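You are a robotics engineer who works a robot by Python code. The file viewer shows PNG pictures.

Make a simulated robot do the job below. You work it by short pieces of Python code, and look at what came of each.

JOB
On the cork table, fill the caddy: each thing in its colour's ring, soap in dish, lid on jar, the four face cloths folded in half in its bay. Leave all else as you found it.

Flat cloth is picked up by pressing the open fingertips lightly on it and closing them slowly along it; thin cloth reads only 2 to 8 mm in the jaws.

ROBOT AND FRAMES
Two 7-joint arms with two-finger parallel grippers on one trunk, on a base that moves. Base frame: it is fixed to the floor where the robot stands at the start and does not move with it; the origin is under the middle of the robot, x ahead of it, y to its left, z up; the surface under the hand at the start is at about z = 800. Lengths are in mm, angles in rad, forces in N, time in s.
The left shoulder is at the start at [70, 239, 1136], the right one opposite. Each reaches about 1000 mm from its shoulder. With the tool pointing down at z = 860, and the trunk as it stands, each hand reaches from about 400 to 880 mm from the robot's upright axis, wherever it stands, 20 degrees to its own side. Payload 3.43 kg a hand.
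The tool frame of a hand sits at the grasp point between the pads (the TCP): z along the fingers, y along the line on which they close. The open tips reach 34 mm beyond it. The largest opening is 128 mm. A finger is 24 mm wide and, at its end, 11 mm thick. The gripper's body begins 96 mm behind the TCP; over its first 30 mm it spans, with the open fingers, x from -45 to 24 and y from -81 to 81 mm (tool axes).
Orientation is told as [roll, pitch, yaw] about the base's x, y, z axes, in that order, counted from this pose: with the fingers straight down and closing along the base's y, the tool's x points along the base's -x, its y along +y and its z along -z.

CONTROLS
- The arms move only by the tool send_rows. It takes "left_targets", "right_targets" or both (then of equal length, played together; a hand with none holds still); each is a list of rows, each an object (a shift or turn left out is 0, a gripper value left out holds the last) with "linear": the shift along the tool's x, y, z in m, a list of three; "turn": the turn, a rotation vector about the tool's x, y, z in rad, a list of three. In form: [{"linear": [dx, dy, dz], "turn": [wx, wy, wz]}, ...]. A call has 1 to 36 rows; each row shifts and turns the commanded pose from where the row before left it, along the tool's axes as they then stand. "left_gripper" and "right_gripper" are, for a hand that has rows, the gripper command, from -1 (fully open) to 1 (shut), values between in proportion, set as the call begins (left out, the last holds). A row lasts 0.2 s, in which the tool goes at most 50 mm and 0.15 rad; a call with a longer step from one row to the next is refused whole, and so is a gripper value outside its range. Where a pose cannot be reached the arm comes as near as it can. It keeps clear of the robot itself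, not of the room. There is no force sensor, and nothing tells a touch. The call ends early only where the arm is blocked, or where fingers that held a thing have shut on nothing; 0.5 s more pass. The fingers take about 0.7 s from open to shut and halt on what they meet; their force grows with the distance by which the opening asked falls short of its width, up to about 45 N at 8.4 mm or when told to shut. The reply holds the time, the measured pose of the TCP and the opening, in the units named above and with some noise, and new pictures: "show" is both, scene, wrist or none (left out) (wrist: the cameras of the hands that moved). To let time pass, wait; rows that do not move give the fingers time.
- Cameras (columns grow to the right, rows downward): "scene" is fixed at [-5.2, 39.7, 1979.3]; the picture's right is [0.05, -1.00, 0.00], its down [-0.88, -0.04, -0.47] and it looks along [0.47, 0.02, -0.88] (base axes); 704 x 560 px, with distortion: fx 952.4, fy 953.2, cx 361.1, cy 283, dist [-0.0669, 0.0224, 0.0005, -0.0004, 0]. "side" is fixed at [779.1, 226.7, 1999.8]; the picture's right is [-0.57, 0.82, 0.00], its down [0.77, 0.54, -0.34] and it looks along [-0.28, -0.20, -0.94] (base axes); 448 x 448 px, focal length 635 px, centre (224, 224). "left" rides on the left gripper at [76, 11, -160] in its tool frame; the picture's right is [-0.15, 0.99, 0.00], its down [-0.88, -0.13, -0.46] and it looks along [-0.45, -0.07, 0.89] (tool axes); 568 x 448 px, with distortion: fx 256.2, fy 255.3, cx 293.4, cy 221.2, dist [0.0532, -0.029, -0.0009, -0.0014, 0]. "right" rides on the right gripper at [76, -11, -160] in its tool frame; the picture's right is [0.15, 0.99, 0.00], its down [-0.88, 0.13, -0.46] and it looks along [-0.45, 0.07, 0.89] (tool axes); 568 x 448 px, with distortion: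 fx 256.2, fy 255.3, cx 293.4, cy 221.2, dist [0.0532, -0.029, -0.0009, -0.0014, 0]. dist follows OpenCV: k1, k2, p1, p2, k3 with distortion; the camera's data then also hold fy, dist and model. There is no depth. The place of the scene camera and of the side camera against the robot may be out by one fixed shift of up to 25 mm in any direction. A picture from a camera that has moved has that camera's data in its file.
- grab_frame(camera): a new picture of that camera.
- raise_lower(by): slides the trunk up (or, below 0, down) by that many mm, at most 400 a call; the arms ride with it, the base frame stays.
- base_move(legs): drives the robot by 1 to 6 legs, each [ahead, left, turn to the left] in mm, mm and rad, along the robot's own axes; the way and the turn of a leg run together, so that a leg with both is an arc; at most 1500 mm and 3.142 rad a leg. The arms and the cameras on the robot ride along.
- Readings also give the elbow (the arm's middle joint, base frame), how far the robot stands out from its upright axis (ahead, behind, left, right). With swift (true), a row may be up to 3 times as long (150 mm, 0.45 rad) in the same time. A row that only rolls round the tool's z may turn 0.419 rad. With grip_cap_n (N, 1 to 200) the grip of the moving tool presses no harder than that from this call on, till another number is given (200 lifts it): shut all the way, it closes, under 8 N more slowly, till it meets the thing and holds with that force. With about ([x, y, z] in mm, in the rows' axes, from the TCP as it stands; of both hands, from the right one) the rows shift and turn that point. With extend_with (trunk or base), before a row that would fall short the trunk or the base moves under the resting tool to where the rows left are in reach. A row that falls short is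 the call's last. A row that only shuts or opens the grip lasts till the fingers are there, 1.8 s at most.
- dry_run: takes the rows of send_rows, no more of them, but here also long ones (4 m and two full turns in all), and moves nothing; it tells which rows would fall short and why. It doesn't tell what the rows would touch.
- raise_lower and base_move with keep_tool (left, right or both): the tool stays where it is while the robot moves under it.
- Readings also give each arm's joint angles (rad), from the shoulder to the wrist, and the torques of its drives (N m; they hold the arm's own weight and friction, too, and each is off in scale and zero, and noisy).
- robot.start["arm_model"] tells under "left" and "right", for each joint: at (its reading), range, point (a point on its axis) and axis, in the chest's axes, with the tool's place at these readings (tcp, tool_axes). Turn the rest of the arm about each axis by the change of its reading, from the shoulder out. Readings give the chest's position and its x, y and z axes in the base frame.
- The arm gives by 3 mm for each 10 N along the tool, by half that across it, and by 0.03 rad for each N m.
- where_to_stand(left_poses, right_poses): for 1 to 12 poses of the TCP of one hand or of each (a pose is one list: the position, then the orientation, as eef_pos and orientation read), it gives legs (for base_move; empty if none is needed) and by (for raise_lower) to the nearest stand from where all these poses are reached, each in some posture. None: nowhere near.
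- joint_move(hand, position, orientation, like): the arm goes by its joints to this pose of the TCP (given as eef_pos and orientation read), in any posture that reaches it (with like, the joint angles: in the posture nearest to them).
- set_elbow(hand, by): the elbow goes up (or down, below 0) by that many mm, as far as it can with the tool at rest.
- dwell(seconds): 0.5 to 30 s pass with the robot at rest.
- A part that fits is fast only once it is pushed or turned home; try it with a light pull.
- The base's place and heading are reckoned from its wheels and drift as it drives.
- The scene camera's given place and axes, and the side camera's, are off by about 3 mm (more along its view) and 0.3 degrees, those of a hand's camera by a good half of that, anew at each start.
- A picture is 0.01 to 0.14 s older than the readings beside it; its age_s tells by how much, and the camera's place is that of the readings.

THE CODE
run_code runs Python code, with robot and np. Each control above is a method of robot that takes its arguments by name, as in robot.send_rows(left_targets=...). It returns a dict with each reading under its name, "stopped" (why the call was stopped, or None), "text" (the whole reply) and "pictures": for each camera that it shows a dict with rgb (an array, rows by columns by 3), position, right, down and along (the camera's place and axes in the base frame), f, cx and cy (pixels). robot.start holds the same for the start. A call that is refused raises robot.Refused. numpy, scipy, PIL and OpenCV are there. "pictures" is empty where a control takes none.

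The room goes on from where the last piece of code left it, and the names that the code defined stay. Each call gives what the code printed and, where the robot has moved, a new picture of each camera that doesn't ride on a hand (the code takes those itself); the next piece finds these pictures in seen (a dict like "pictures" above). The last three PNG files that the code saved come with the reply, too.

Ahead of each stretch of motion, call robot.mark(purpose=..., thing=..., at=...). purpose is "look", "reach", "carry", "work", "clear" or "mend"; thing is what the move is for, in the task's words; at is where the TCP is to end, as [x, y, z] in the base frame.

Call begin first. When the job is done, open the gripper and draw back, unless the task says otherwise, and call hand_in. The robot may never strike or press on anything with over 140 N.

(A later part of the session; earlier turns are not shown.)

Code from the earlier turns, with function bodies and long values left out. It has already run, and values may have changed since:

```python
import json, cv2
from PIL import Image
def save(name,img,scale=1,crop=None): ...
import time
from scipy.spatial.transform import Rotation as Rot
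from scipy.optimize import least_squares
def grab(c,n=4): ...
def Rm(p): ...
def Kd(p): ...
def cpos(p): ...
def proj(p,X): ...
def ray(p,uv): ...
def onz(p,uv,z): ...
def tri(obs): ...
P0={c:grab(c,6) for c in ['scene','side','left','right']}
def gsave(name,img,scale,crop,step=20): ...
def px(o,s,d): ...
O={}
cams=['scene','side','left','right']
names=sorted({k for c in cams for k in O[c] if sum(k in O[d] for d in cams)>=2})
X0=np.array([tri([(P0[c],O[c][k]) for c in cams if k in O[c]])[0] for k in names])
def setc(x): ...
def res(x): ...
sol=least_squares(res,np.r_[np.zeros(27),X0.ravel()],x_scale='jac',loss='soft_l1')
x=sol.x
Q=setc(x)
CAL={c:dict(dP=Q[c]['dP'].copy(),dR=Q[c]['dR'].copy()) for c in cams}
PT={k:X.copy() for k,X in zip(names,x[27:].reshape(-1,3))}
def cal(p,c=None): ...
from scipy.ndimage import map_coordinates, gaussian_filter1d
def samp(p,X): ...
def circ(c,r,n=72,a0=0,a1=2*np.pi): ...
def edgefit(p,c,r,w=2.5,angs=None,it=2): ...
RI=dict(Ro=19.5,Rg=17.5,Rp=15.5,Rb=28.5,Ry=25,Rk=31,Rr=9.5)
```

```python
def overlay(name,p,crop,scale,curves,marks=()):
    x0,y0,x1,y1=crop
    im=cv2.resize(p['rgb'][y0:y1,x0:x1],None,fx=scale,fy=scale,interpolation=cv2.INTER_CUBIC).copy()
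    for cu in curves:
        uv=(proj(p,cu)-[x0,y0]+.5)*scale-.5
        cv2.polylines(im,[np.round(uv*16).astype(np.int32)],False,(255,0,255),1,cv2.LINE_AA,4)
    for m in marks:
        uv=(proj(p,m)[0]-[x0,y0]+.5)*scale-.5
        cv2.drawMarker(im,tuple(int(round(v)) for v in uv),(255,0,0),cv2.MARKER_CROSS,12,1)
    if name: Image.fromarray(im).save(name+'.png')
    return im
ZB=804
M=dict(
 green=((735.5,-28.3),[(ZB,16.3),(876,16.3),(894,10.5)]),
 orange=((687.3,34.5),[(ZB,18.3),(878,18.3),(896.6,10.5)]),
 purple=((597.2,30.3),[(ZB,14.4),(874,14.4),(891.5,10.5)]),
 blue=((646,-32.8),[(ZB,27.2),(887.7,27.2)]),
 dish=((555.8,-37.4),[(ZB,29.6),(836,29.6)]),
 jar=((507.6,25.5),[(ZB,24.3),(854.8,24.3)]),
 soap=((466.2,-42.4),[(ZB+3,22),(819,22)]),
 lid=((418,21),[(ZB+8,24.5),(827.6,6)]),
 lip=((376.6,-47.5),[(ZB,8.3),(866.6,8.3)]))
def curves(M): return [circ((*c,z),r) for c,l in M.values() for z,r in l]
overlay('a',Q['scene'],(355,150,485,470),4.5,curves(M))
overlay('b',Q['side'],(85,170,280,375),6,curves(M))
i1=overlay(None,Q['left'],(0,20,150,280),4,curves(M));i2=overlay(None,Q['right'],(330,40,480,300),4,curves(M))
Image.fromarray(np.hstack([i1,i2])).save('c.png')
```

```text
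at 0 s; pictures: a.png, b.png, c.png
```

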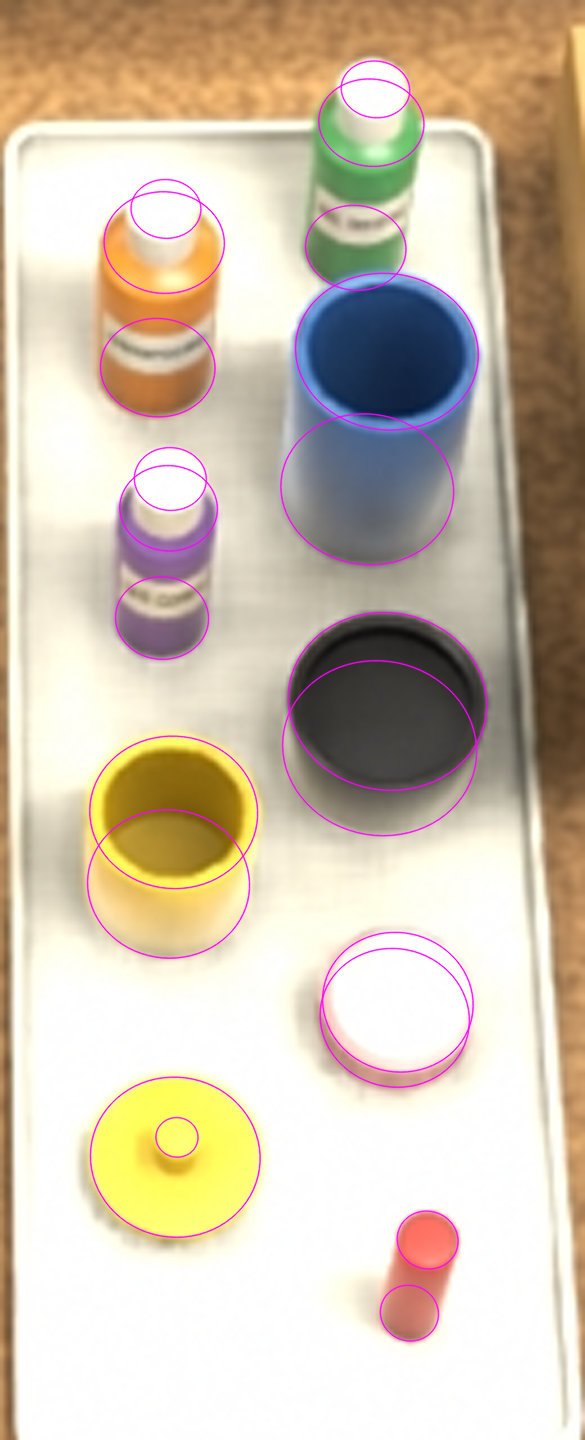

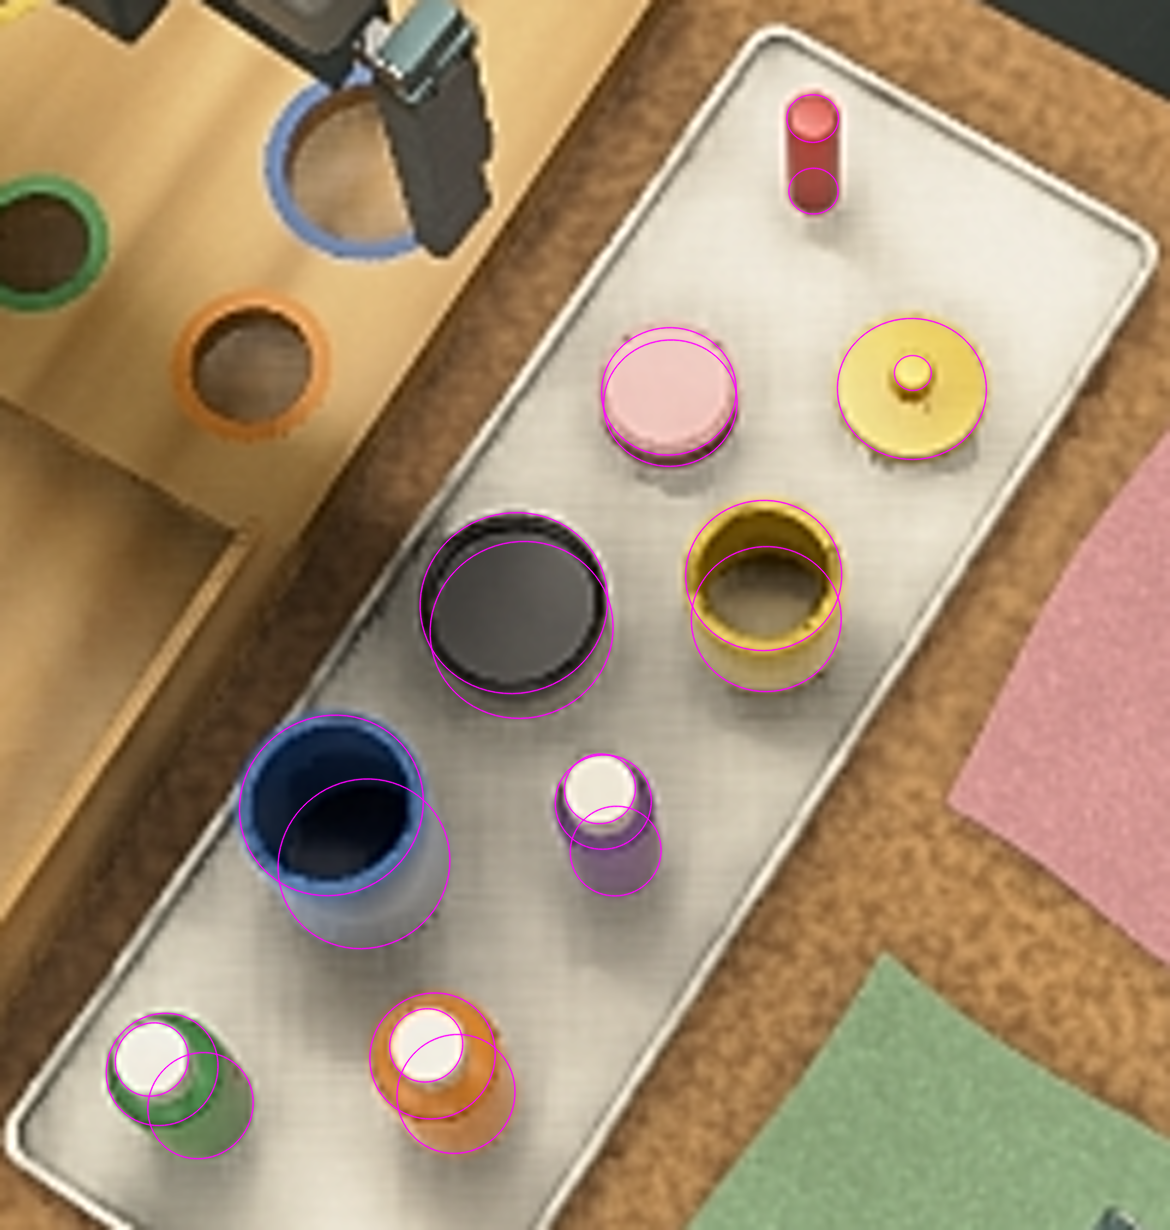

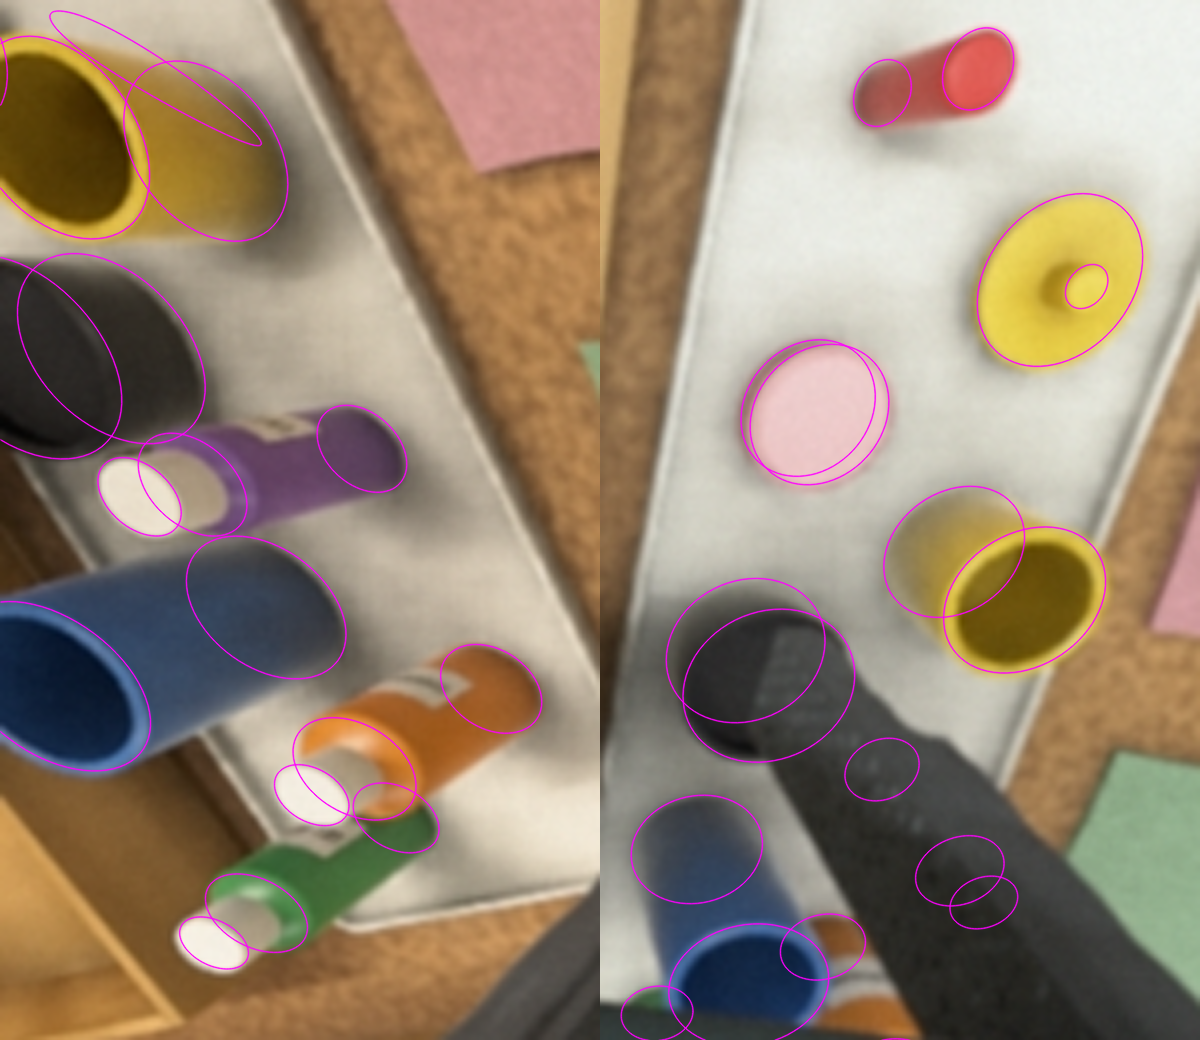

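```python
RING=dict(orange=((538.8,-157.4),19.9),green=((545.7,-241.9),17.8),purple=((552.6,-326.4),15.9),blue=((459.6,-168.9),28.7),jar=((472.8,-328.0),25.7),dish=((398.3,-238.9),31.0),lip=((398.3,-334.3),9.9))
ZC=825.1
def depthscan(p,c,r,ztop,zmin):
    cp=cpos(p); a=np.arctan2(c[1]-cp[1],c[0]-cp[0]); zs=np.arange(ztop+3,zmin,-0.25)
    pr=np.array([samp(p,circ((*c,z),r,21,a-.6,a+.6)).mean(0) for z in zs])
    g=np.linalg.norm(gaussian_filter1d(pr,3,axis=0,order=1,mode='nearest'),axis=1)
    return [(round(zs[i],1),round(g[i],1)) for i in range(1,len(zs)-1) if g[i]>g[i-1] and g[i]>g[i+1] and g[i]>.15]
for k,(c,r) in RING.items():
    for cam in ['scene','side','right']:
        print(k,cam,[(float(a),float(b)) for a,b in depthscan(Q[cam],c,r,ZC,790)])
for cam in ['scene','side','left']: print('dish',cam,[(float(a),float(b)) for a,b in depthscan(Q[cam],(555.8,-37.4),26.5,836,805)])
im=np.clip(P0['scene']['rgb'].astype(float)*2.5,0,255).astype(np.uint8)
gsave('a',im,10,(410,275,475,340),10)
gsave('b',P0['scene']['rgb'],4.5,(470,140,704,320))
gsave('c',P0['side']['rgb'],2.5,(0,0,448,448))
```

```text
orange scene [(824.8, 6.599999904632568), (807.1, 0.800000011920929), (791.6, 0.6000000238418579)]
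orange side [(826.4, 6.699999809265137), (809.4, 2.5999999046325684), (801.1, 0.20000000298023224)]
orange right [(825.8, 2.5999999046325684), (807.1, 0.5), (792.1, 0.30000001192092896)]
green scene [(824.8, 5.199999809265137), (805.4, 0.5), (793.6, 0.5)]
green side [(826.4, 5.599999904632568), (818.1, 0.800000011920929), (809.6, 0.4000000059604645)]
green right [(825.8, 2.4000000953674316), (815.4, 0.20000000298023224), (810.4, 0.20000000298023224), (808.4, 0.20000000298023224), (804.4, 0.30000001192092896), (796.8, 0.4000000059604645)]
purple scene [(824.8, 6.699999809265137), (807.6, 1.100000023841858)]
purple side [(825.6, 3.799999952316284), (800.4, 0.20000000298023224), (792.6, 0.20000000298023224)]
purple right [(825.4, 4.0), (808.4, 0.5)]
blue scene [(824.6, 6.5), (807.4, 3.299999952316284), (797.4, 0.4000000059604645), (792.1, 0.699999988079071)]
blue side [(825.8, 3.4000000953674316), (809.1, 2.5), (794.8, 0.5)]
blue right [(826.4, 1.7999999523162842), (812.4, 0.6000000238418579), (792.1, 0.20000000298023224)]
jar scene [(824.6, 10.199999809265137), (814.8, 0.8999999761581421), (807.6, 3.4000000953674316), (794.6, 0.6000000238418579)]
jar side [(825.8, 8.600000381469727), (819.6, 0.800000011920929), (808.8, 3.299999952316284), (798.8, 0.20000000298023224), (791.4, 0.20000000298023224)]
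jar right [(825.4, 6.699999809265137), (808.8, 2.0999999046325684), (798.4, 0.6000000238418579)]
dish scene [(823.8, 1.7000000476837158), (813.6, 0.30000001192092896), (806.8, 3.5999999046325684), (791.8, 0.4000000059604645)]
dish side [(821.8, 0.6000000238418579), (817.8, 0.4000000059604645), (814.4, 0.6000000238418579), (808.6, 0.699999988079071)]
dish right [(824.6, 1.2000000476837158), (806.8, 1.0), (791.8, 0.6000000238418579)]
lip scene [(824.4, 6.800000190734863), (807.4, 3.0), (791.1, 1.2000000476837158)]
lip side [(827.4, 0.20000000298023224), (820.1, 0.4000000059604645), (815.1, 0.30000001192092896), (810.4, 0.20000000298023224), (803.1, 0.20000000298023224), (793.8, 0.30000001192092896)]
lip right [(824.8, 5.099999904632568), (814.4, 0.6000000238418579), (807.8, 1.899999976158142), (791.4, 0.8999999761581421)]
dish scene [(838.2, 1.899999976158142), (833.2, 4.199999809265137), (826.2, 2.0), (812.2, 0.4000000059604645)]
dish side [(834.2, 1.399999976158142), (826.0, 3.200000047683716), (818.0, 0.4000000059604645)]
dish left []
at 0 s; pictures: a.png, b.png, c.png
```

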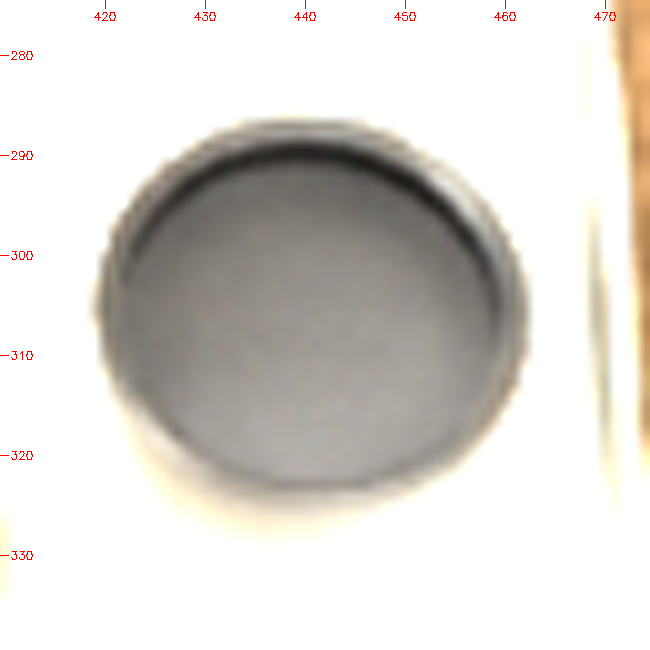

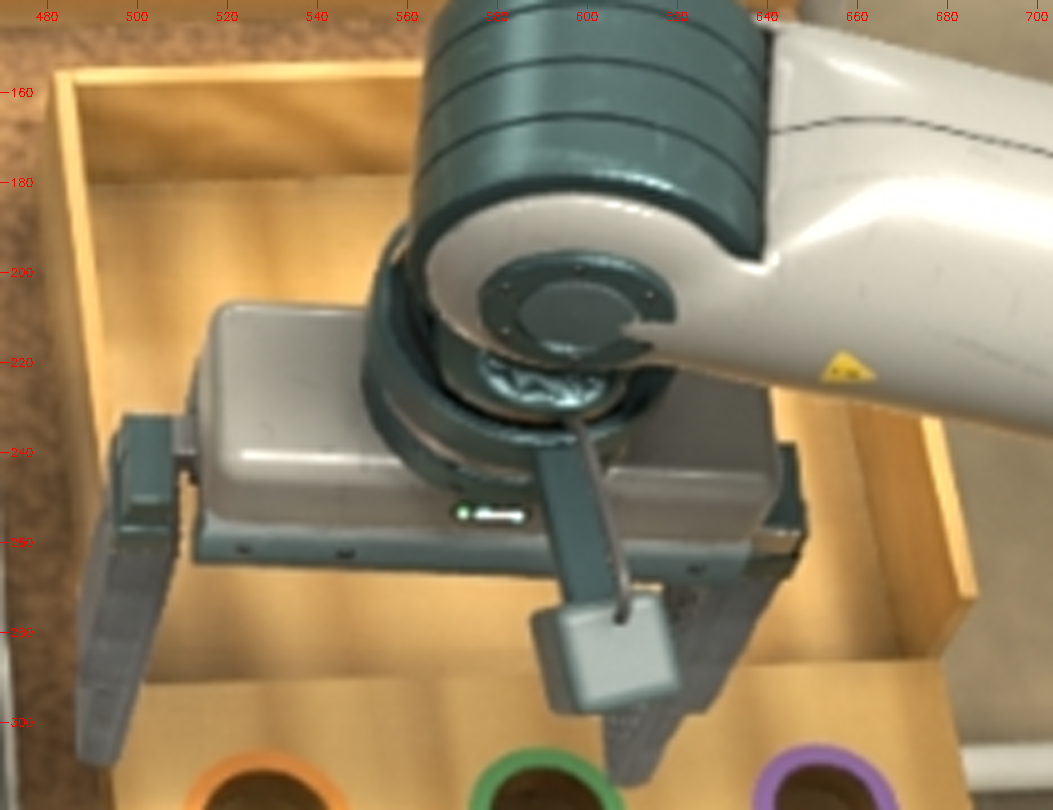

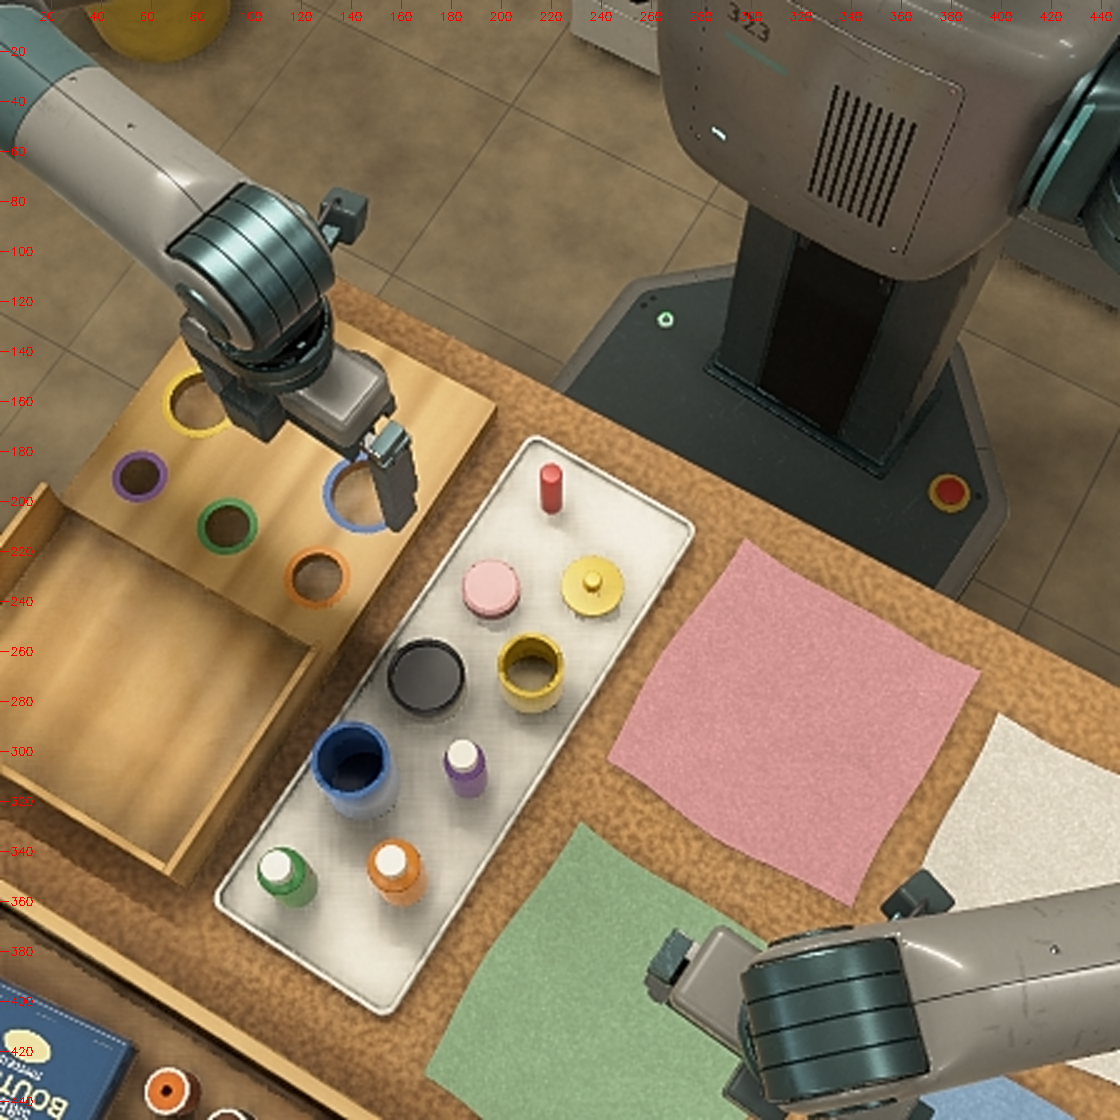

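```python
def P_(o,s,X,Y): return np.array([o[0]+(X+.5)/s-.5,o[1]+(Y+.5)/s-.5])
print('bay far-left top inner',tri([(Q['scene'],P_((470,140),4.5,75,85)),(Q['side'],P_((0,110),4,266,940))]))
print('bay near-right top outer',tri([(Q['scene'],P_((470,140),4.5,978,597)),(Q['side'],P_((0,110),4,71,331))]))
print('near-left inner top',onz(Q['side'],P_((0,110),4,500,597),849))
print('floor far-left',onz(Q['scene'],P_((470,140),4.5,92,183),807.5))
print('block edge',onz(Q['scene'],[P_((470,140),4.5,142,683),P_((470,140),4.5,940,660)],825))
R0=np.diag([-1.,1,-1])
def Rof(o): return Rot.from_euler('xyz',o).as_matrix()@R0
def Oof(R): return Rot.from_matrix(R@R0.T).as_euler('xyz')
CMD={h:[np.array(robot.start[h+'_eef_pos'],float),Rof(robot.start[h+'_orientation'])] for h in('left','right')}
LAST=dict(robot.start)
def dense(start,wps):
    # wps: dicts p,o(ri),v,b(lend). returns dense pos, rot, vmax, param
    P=[start[0]]+[np.array(w['p'],float) for w in wps]; Rs=[start[1]]
    for w in wps: Rs.append(w['R'] if 'R' in w else (Rof(w['o']) if 'o' in w else Rs[-1]))
    return np.array(P),Rs
def plan(paths,acc=600.):
    hs=list(paths); D={h:dense(CMD[h],paths[h]) for h in hs}; W=paths[hs[0]]; n=len(W)
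    L=np.array([max(max(np.linalg.norm(D[h][0][i+1]-D[h][0][i]),Rot.from_matrix(D[h][1][i].T@D[h][1][i+1]).magnitude()*340) for h in hs)+1e-3 for i in range(n)])
    S=np.r_[0,np.cumsum(L)]; s=np.linspace(0,S[-1],max(int(S[-1]*2),20))
    # weights of the waypoints along s with parabolic blends
    Wt=np.zeros((len(s),n+1)); seg=np.clip(np.searchsorted(S,s,side='right')-1,0,n-1); u=(s-S[seg])/L[seg]
    Wt[np.arange(len(s)),seg]=1-u; Wt[np.arange(len(s)),seg+1]=u
    for i in range(1,n):
        b=min(W[i-1].get('b',0),L[i-1]*(1 if i==1 else .5),L[i]*(1 if i==n-1 else .5))
        if b<=0: continue
        m=abs(s-S[i])<b; q=(b-abs(s[m]-S[i]))**2/(4*b)
        Wt[m,i+1]+=q/L[i]; Wt[m,i-1]+=q/L[i-1]; Wt[m,i]-=q/L[i]+q/L[i-1]
    v=np.array([w.get('v',230) for w in W],float)[seg]; v[0]=v[-1]=8; ds=s[1]-s[0]
    for i in range(1,len(s)): v[i]=min(v[i],np.sqrt(v[i-1]**2+2*acc*ds))
    for i in range(len(s)-2,-1,-1): v[i]=min(v[i],np.sqrt(v[i+1]**2+2*acc*ds))
    t=np.r_[0,np.cumsum(ds/((v[1:]+v[:-1])/2))]; N=max(int(np.ceil(t[-1]/.2)),1); tt=np.linspace(0,t[-1],N+1)[1:]
    Ws=np.stack([np.interp(tt,t,Wt[:,j]) for j in range(n+1)],1)
    out={}
    for h in hs:
        P,Rs=D[h]; q=Rot.from_matrix(np.array(Rs)).as_quat()
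        for i in range(1,len(q)):
            if q[i]@q[i-1]<0:q[i]*=-1
        out[h]=list(zip(Ws@P,Rot.from_quat(Ws@q).as_matrix()))
    return out
def torows(start,poses):
    rows=[];p,R=start
    for p2,R2 in poses:
        rows.append(dict(linear=(R.T@(p2-p)/1000).tolist(),turn=Rot.from_matrix(R.T@R2).as_rotvec().tolist())); p,R=p2,R2
    return rows
def status(r,hs):
    for h in hs:
        print(h,'t',r['t'],'pos',r[h+'_eef_pos'],'err',(np.array(r[h+'_eef_pos'])-CMD[h][0]).round(1),'ori',r[h+'_orientation'],'w',r[h+'_width'],'stopped',r['stopped'])
def play(poses,grip={},**kw):
    global LAST
    hs=list(poses); N=len(poses[hs[0]])
    for a in range(0,N,36):
        args=dict(kw)
        for h in hs:
            args[h+'_targets']=torows(CMD[h],poses[h][a:a+36])
            if h in grip: args[h+'_gripper']=float(np.clip(1-grip[h]/64,-1,1))
        r=robot.send_rows(**args); LAST=r
        for h in hs: CMD[h]=[poses[h][a:a+36][-1][0].copy(),poses[h][a:a+36][-1][1].copy()]
        if r['stopped']:
            status(r,hs); print(r['text']); raise RuntimeError('stopped')
    status(r,hs); return r
def go(h,wps,w=None,**kw): return play(plan({h:wps}),{} if w is None else {h:w},**kw)
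def grip(h,w,n=1,**kw):
    hs=[h] if isinstance(h,str) else h
    return play({k:[tuple(CMD[k])]*n for k in hs},{k:w for k in hs},**kw)
def dry(paths):
    po=plan(paths); args={}
    for h in po:
        ps=po[h]; k=int(np.ceil(len(ps)/36)); ps=ps[::-1][::k][::-1]; args[h+'_targets']=torows(CMD[h],ps)
    r=robot.dry_run(**args); return r['text']
def W(x,y,z,**k): return dict(p=[x,y,z],**k)
print(dry({'right':[W(646,-33,950,o=[0,0,0]),W(735,-28,876),W(687,34,876),W(376,-47,868),W(398,-334,870),W(552,-326,880),W(466,-42,845)]}))
print(dry({'left':[W(690,-170,950),W(690,-170,850)]}))
print(dry({'left':[W(690,-245,950),W(690,-245,850)]}))
print(dry({'right':[W(660,0,950),W(660,430,950),W(660,430,836)]}))
```

```text
bay far-left top inner (array([776.9, -99.3, 866.4]), [array([ 0.3, -0.1]), array([0.3, 0.1])])
bay near-right top outer (array([ 605.2, -365.4,  865.3]), [array([-0.5,  0.2]), array([-0.4, -0.2])])
near-left inner top [[ 589.9 -117.6  849. ]]
floor far-left [[ 779.7 -111.3  807.5]]
block edge [[ 586.1 -120.9  825. ]
 [ 605.4 -366.6  825. ]]
every row is in reach
every row is in reach
left hand would fall short: row 13, 14 (row 13: joint 2 at its end (1 is at the shoulder); short by 11.0 mm and 0.0 rad; no clear posture reaches the last pose from here; it does with the base 71.0 mm ahead and -71.0 to the left; it does with the tool turned by [-0.367, -0.367, 0.0] rad about the base axes; with extend_with the robot looks for a place from which the rows are in reach)
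right hand would fall short: row 11, 12, 13, 14, 15, 16, 17, 18, 19 (row 11: the arm would meet the other arm; short by 35.0 mm and 0.0 rad; no clear posture reaches the last pose from here; it does with the base 141.0 mm ahead and 141.0 to the left; with extend_with the robot looks for a place from which the rows are in reach)
at 0 s; pictures: scene, side
```

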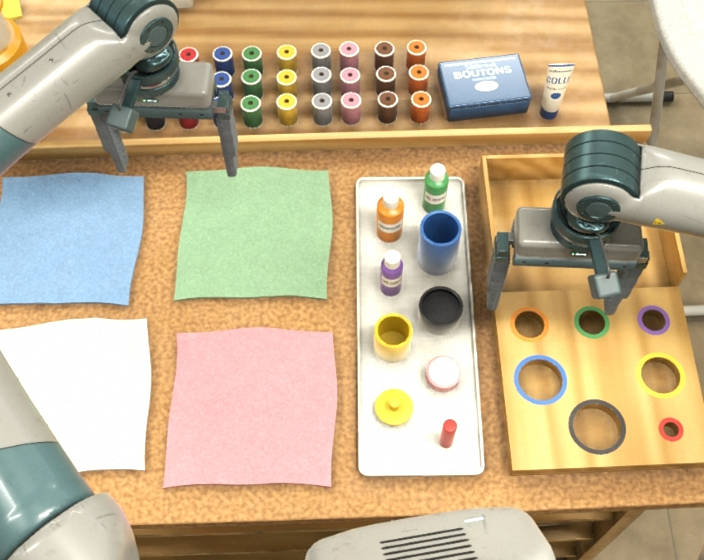

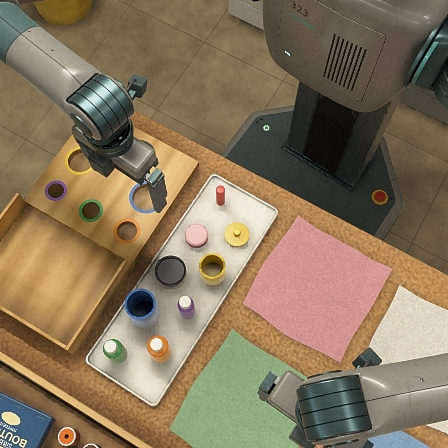

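```python
def hand(h='right',n=3): return cal(grab(h,n),h)
robot.mark(purpose='reach',thing='blue cup',at=[646.3,-32.9,882])
go('right',[W(646.3,-32.9,960,o=[0,0,0],b=30),W(646.3,-32.9,882,v=130)],w=74)
H=hand()
overlay('a',H,(100,0,500,330),3,[circ((646.3,-32.9,z),27.2) for z in (804,887.7)]+[circ((555.8,-37.4,836),29.7),circ((597.2,30.3,891.5),10.5),circ((507.6,25.5,854.8),24.3)])
print(H['position'])
```

```text
right t 3.1 pos [645.7, -33.1, 883.0] err [-0.6 -0.2  1. ] ori [-0.002, 0.002, 0.0] w 73.6 stopped None
[ 570.1  -44.2 1042.2]
at 3 s; pictures: scene, side, a.png
```

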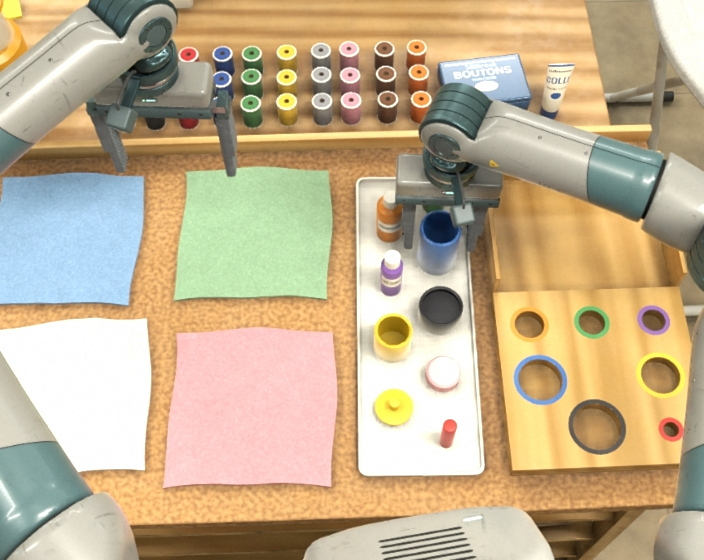

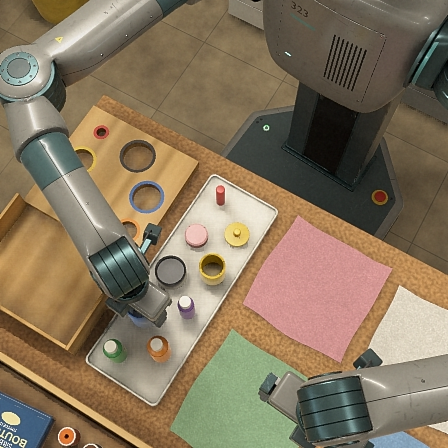

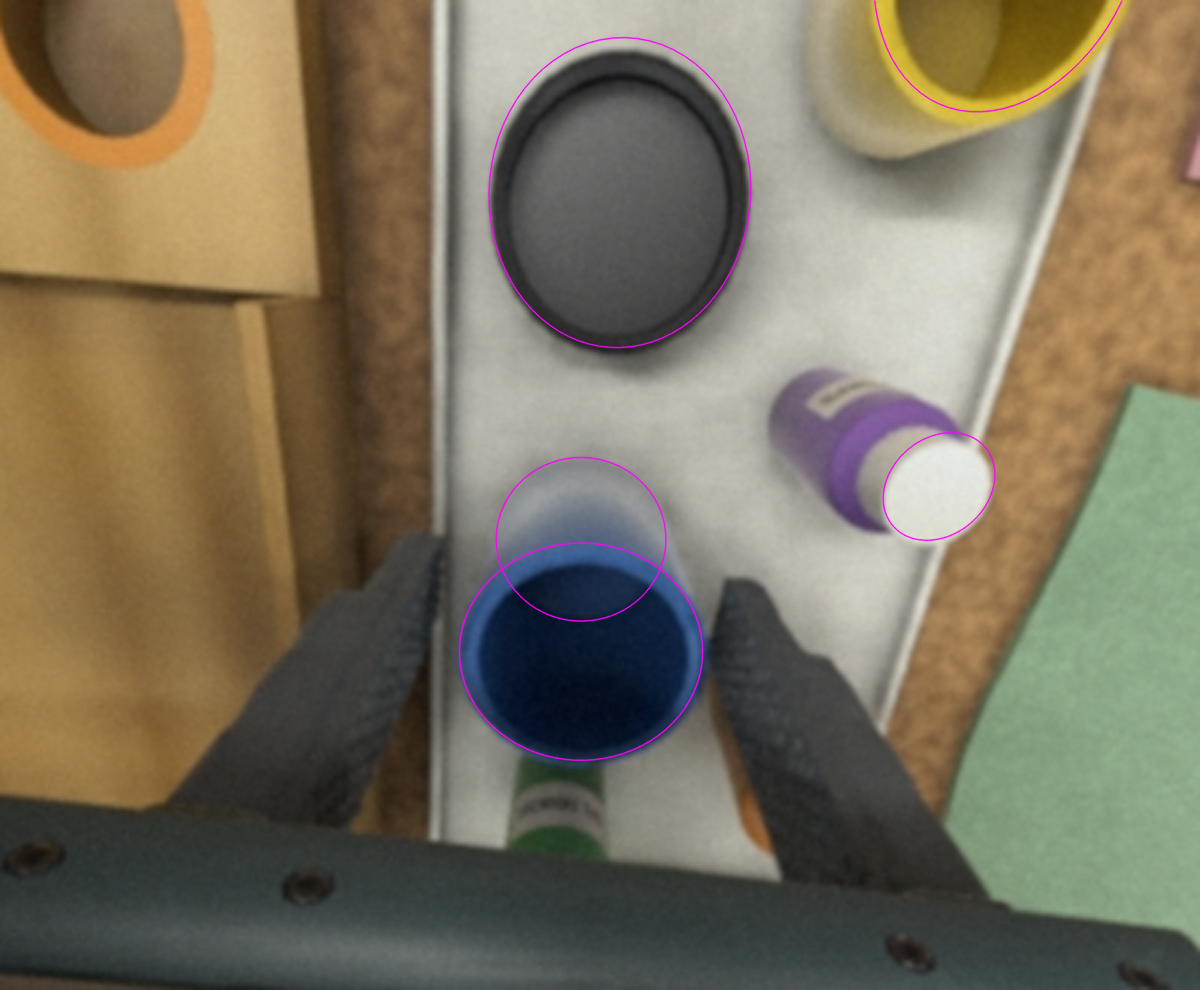

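```python
PICS=[Q['scene'],Q['side'],hand_p0 if False else cal(P0['right']),cal(P0['left']),H,cal(grab('scene',4)),cal(grab('side',4))]
C={}
for k,(c,r) in RING.items(): C['i_'+k]=[*c,825.1,r]; C['o_'+k]=[*c,825.1,r+6.2]
C.update(cupi=[646.3,-32.9,887.7,23.4],cupo=[646.3,-32.9,887.7,27.2],jari=[507.6,25.5,854.8,20.8],jaro=[507.6,25.5,854.8,24.3],disho=[556.5,-37.4,835,29.6],pcap=[597.2,30.3,891.5,10.5],gcap=[735.5,-28.3,894,10.5],ocap=[687.3,34.5,896.6,10.5],lipt=[376.6,-47.5,866.6,8.3],lid=[418,21,812,24.5])
ringk=lambda *a:[p+k for k in a for p in('i_','o_')]
VIS=[ringk(*RING)+['cupi','jari','disho','pcap','gcap','lipt','lid'],
 ringk('orange','green','purple')+['cupi','jari','disho','pcap','gcap','ocap','lipt','lid'],
 ringk(*RING)+['jari','jaro','lipt','lid'],['pcap','gcap','ocap'],['cupi','cupo','disho','pcap']+ringk('orange'),
 ringk('orange','green','purple','blue','jar','dish','lip'),ringk('blue','dish','lip')]
def edgepts(p,c,r,w=2.0,n=60):
    out=[]
    for a in np.linspace(0,2*np.pi,n,endpoint=False):
        rs=np.arange(r-w,r+w,0.08); X=np.c_[c[0]+rs*np.cos(a),c[1]+rs*np.sin(a),np.full(len(rs),c[2])]
        uv=proj(p,X); h_,w_=p['rgb'].shape[:2]
        if uv.min()<2 or uv[:,0].max()>w_-3 or uv[:,1].max()>h_-3: continue
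        g=np.linalg.norm(gaussian_filter1d(samp(p,X),5,axis=0,order=1,mode='nearest'),axis=1); i=g.argmax()
        if 2<i<len(rs)-3: out.append(uv[i])
    return np.array(out)
E=[(j,k,edgepts(PICS[j],C[k][:3],C[k][3])) for j,v in enumerate(VIS) for k in v]
E=[e for e in E if len(e[2])>10]
grp=lambda k: k[2:] if k[1]=='_' else {'cupi':'cup','cupo':'cup','jari':'jarr','jaro':'jarr'}.get(k,k)
G=sorted({grp(k) for k in C}); CK=list(C)
g0=np.array([[C[k][:3] for k in C if grp(k)==g][0] for g in G]); r0=np.array([C[k][3] for k in CK])
def mk(x,j):
    p=dict(PICS[j]); c=p['name']; i=cams.index(c); p['dR']=x[6+6*i:9+6*i]; p['dP']=x[3+6*i:6+6*i]+(x[:3] if i<2 else 0); return p
nG=len(G); nN=len(names)
def res2(x):
    g=x[27:27+3*nG].reshape(-1,3); rr=x[27+3*nG:27+3*nG+len(CK)]; X=x[27+3*nG+len(CK):].reshape(-1,3); r=[x[:3]/15]
    for i,c in enumerate(cams): r+=[x[3+6*i:6+6*i]/(2.5 if i<2 else 1.2), x[6+6*i:9+6*i]/(0.004 if i<2 else 0.0025)]
    ps=[mk(x,j) for j in range(len(PICS))]
    for j,k,uv in E:
        c=g[G.index(grp(k))]; Y=onz(ps[j],uv,c[2]); d=(np.linalg.norm(Y[:,:2]-c[:2],axis=1)-rr[CK.index(k)])
        d=d-0.7*np.median(d)
        r.append(2*np.tanh(d/0.6)/2.0)
    zz=np.array([g[G.index(k),2] for k in RING]); r.append((zz-zz.mean())/.1)
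    for i,c in enumerate(cams):
        ks=[k for k in NM if k in O[c]]; pp=ps[{'scene':0,'side':1,'right':2,'left':3}[c]]
        r.append(((proj(pp,X[[NM.index(k) for k in ks]])-np.array([O[c][k] for k in ks]))/0.6).ravel())
    r.append((X[:,2]-X[:,2].mean())/.7)
    return np.concatenate(r)
NM=[k for k in names if k[1] in 'FN']
xx=np.r_[x[:27],g0.ravel(),r0,np.array([PT[k] for k in NM]).ravel()]
t0=time.time(); s2=least_squares(res2,xx,x_scale='jac',max_nfev=25); y=s2.x; print(time.time()-t0,s2.cost)
for i,c in enumerate(cams): print(c,y[3+6*i:6+6*i]+(y[:3] if i<2 else 0),np.degrees(y[6+6*i:9+6*i]).round(2).tolist())
for g,v in zip(G,y[27:27+3*nG].reshape(-1,3)): print(g,v,[round(float(y[27+3*nG+i]),1) for i,k in enumerate(CK) if grp(k)==g])
print(dict(zip(NM,y[27+3*nG+len(CK):].reshape(-1,3))))
```

```text
16.014330625534058 401.63214421384714
scene [-9.9  6.9  4.3] [0.15, -0.21, -0.13]
side [-13.1   8.7  -0.7] [0.08, 0.03, -0.05]
left [ 0.7  0.2 -0.9] [0.07, -0.03, 0.15]
right [-0.6 -0.3  0.9] [0.06, -0.17, 0.04]
blue [ 460.3 -169.   824.9] [28.8, 34.9]
cup [646.8 -32.3 888.2] [23.6, 27.7]
dish [ 398.9 -239.3  824.8] [31.1, 37.0]
disho [557.1 -37.2 834.5] [29.8]
gcap [736.4 -27.6 894.3] [10.7]
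green [ 546.6 -242.1  824.9] [17.9, 24.2]
jar [ 473.6 -328.5  824.9] [25.7, 32.2]
jarr [508.4  26.1 854.8] [20.6, 25.1]
lid [418.3  21.3 814.1] [24.6]
lip [ 398.8 -334.7  824.8] [9.8, 16.1]
lipt [377.1 -47.3 868.5] [8.2]
ocap [688.1  36.  897.3] [10.6]
orange [ 539.6 -157.4  824.9] [19.9, 26.3]
pcap [598.2  31.1 891. ] [10.5]
purple [ 553.6 -326.8  824.8] [15.8, 22.2]
{'bFL': array([756.8, 617.7, 804.3]), 'bFR': array([767.4, 404. , 804.1]), 'bNR': array([553.4, 393.1, 804.1]), 'gFL': array([778. , 341.6, 804.1]), 'gNL': array([564.1, 330.6, 803.9]), 'gNR': array([576.1, 119.2, 803.9]), 'pFL': array([514.5, 319.9, 804.2]), 'pFR': array([525.4, 108.8, 803.9]), 'wFR': array([534.6, 364.6, 804. ])}
at 3 s; pictures: none, as the robot has not moved
```

```python
for i,c in enumerate(cams): CAL[c]=dict(dP=y[3+6*i:6+6*i]+(y[:3] if i<2 else 0),dR=y[6+6*i:9+6*i])
CALT={h:Rof(robot.start[h+'_orientation']).T@CAL[h]['dP'] for h in('left','right')}
def cal(p,c=None):
    c=c or p['name']; q=dict(p); q['name']=c; q['dR']=CAL[c]['dR']
    q['dP']=CAL[c]['dP'] if c in('scene','side') else CMD[c][1]@CALT[c]
    return q
GG={g:v.copy() for g,v in zip(G,y[27:27+3*nG].reshape(-1,3))}
RING={k:(GG[k][:2].copy(),r) for k,(c,r) in RING.items()}; ZC=824.9
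grip('right',0,1,grip_cap_n=20)
robot.mark(purpose='carry',thing='blue cup',at=[459.8,-168.8,885])
print(LAST['right_width'])
if 48<LAST['right_width']<58:
    go('right',[W(646.3,-32.9,980,b=35),W(459.8,-168.8,980,b=45),W(459.8,-168.8,908,v=140)])
    H=hand()
    a=edgefit(H,(460.3,-169,888.2+26),23.6,2.5); b=edgefit(H,(460.3,-169,888.2+26),27.7,2.5); print(a,b)
    c=edgefit(H,(*RING['blue'][0],ZC),34.9,2.5,np.linspace(1.9,4.4,40)); print(c)
    overlay('a',H,(150,50,450,300),4,[circ(a[0],27.5),circ((*a[0][:2],830),27.2),circ((*RING['blue'][0],ZC),34.9)])
```

```text
right t 4.5 pos [646.0, -33.2, 883.1] err [-0.3 -0.3  1.1] ori [0.0, 0.0, -0.002] w 55.0 stopped None
55.0
right t 8.1 pos [459.3, -168.7, 909.0] err [-0.5  0.1  1. ] ori [0.002, 0.0, -0.002] w 55.0 stopped None
(array([ 461.9, -168.1,  914.2]), np.float64(24.892136108707515), np.float64(0.38663735349054384), 72) (array([ 460.1, -168.7,  914.2]), np.float64(27.571433461259968), np.float64(0.2100525796875754), 72)
(array([ 460.6, -168.9,  824.9]), np.float64(35.02234615651822), np.float64(0.010413096418229628), 40)
at 8 s; pictures: scene, side, a.png
```

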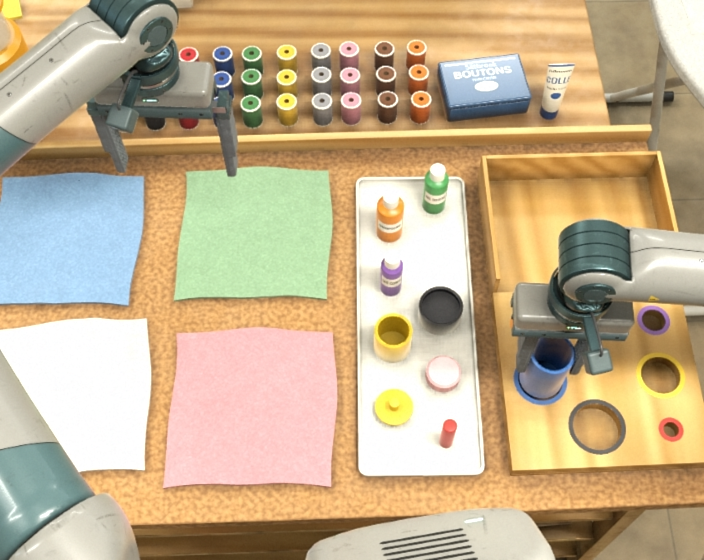

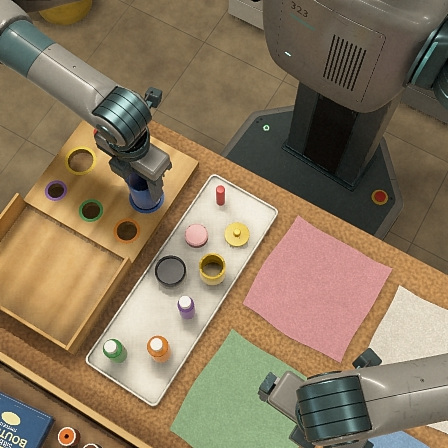

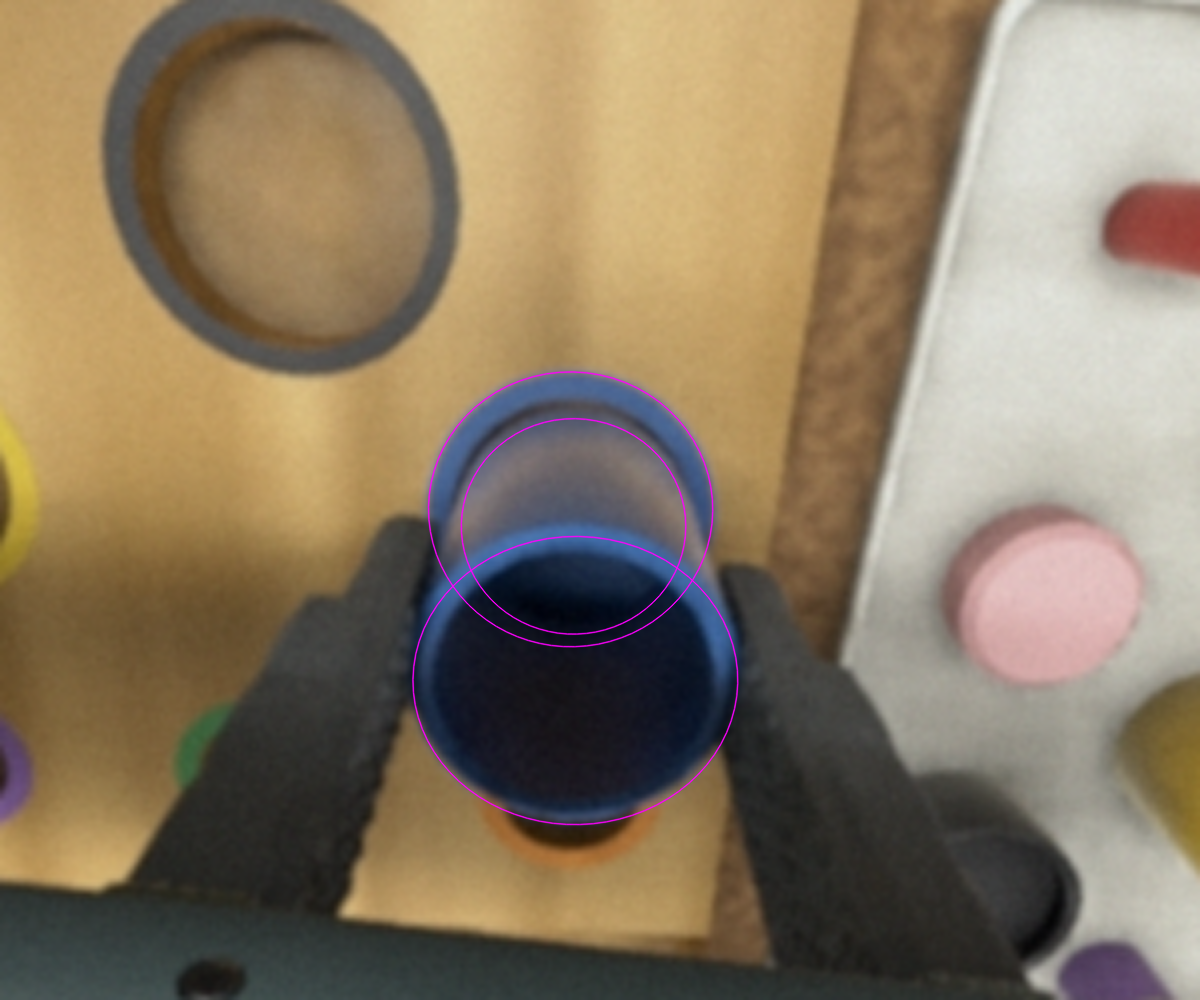

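```python
tq0=np.array(LAST['right_joint torques'])
go('right',[W(460.2,-168.9,885.3,v=45)])
print(tq0,LAST['right_joint torques'])
H=hand()
b=edgefit(H,(460.5,-169,891.7),27.6,1.5); print(b)
overlay('a',H,(150,50,450,300),4,[circ(b[0],27.5),circ((*RING['blue'][0],ZC),34.9)])
```

```text
right t 9.2 pos [459.5, -169.1, 887.1] err [-0.7 -0.2  1.8] ori [0.002, 0.0, -0.002] w 55.0 stopped None
[22.8 -2.3  9.2  0.9 -0.7  0.  -0.1] [21.96, -2.07, 8.69, 1.46, -0.7, -0.03, -0.04]
(array([ 460.5, -169.3,  891.7]), np.float64(27.41746434146839), np.float64(0.266224903689384), 72)
at 9 s; pictures: scene, side, a.png
```

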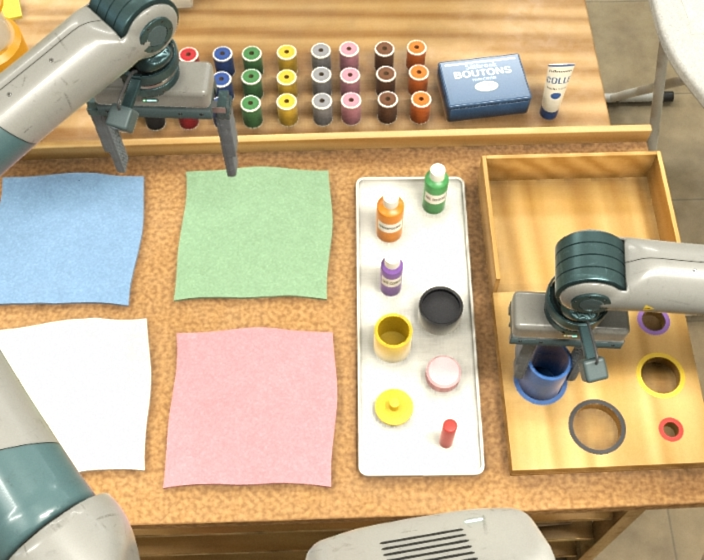

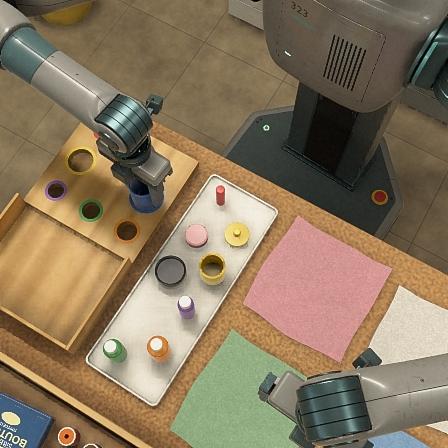

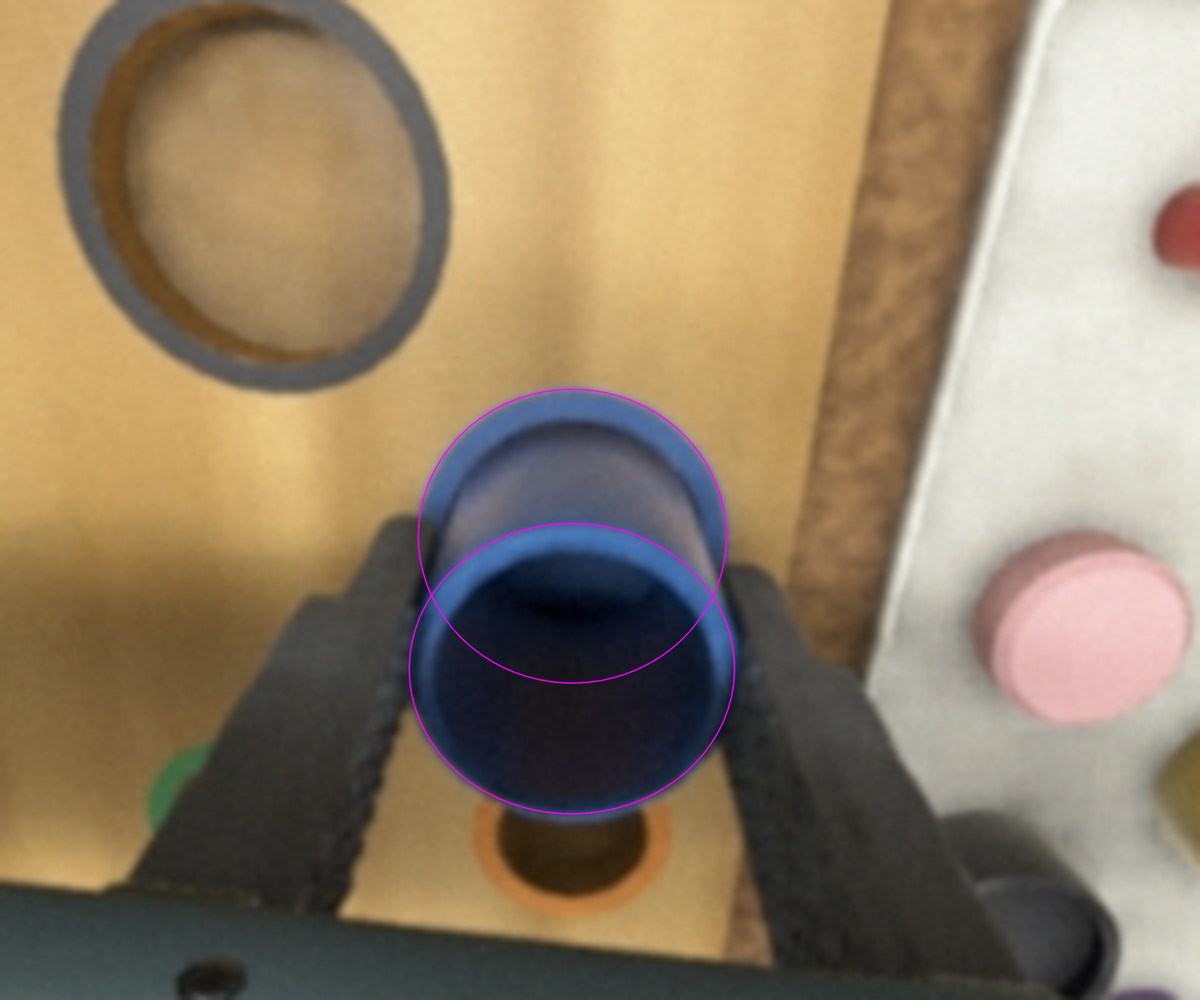

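```python
def here(h='right'): return CMD[h][0].copy()
def release(thing,w,zup,h='right'):
    p=here(h); robot.mark(purpose='clear',thing=thing,at=[p[0],p[1],zup]); grip(h,w,1)
def reach(thing,x,y,z,zt,w=None,h='right',b=25,v=140,**k):
    p=here(h); robot.mark(purpose='reach',thing=thing,at=[x,y,z])
    return go(h,[W(p[0],p[1],zt,b=b),W(x,y,zt,b=b,**k),W(x,y,z,v=v)],w=w)
release('blue cup',76,960)
reach('black soap dish',557.4,-37.2,856,962)
H=hand()
b=edgefit(H,GG['disho'],29.7,1.5); print(b)
overlay('a',H,(100,0,500,330),3,[circ(b[0],29.7),circ(GG['jarr'],25),circ(GG['lid'],24.6),circ((466.2,-42.4,821),22)])
```

```text
right t 9.8 pos [459.7, -168.8, 886.1] err [-0.5  0.1  0.8] ori [0.0, 0.0, -0.002] w 76.2 stopped None
right t 13.0 pos [556.9, -36.8, 857.2] err [-0.5  0.4  1.2] ori [0.0, 0.0, -0.002] w 76.2 stopped None
(array([557. , -37.3, 834.5]), np.float64(29.673419183940446), np.float64(0.08602098661440039), 72)
at 13 s; pictures: scene, side, a.png
```

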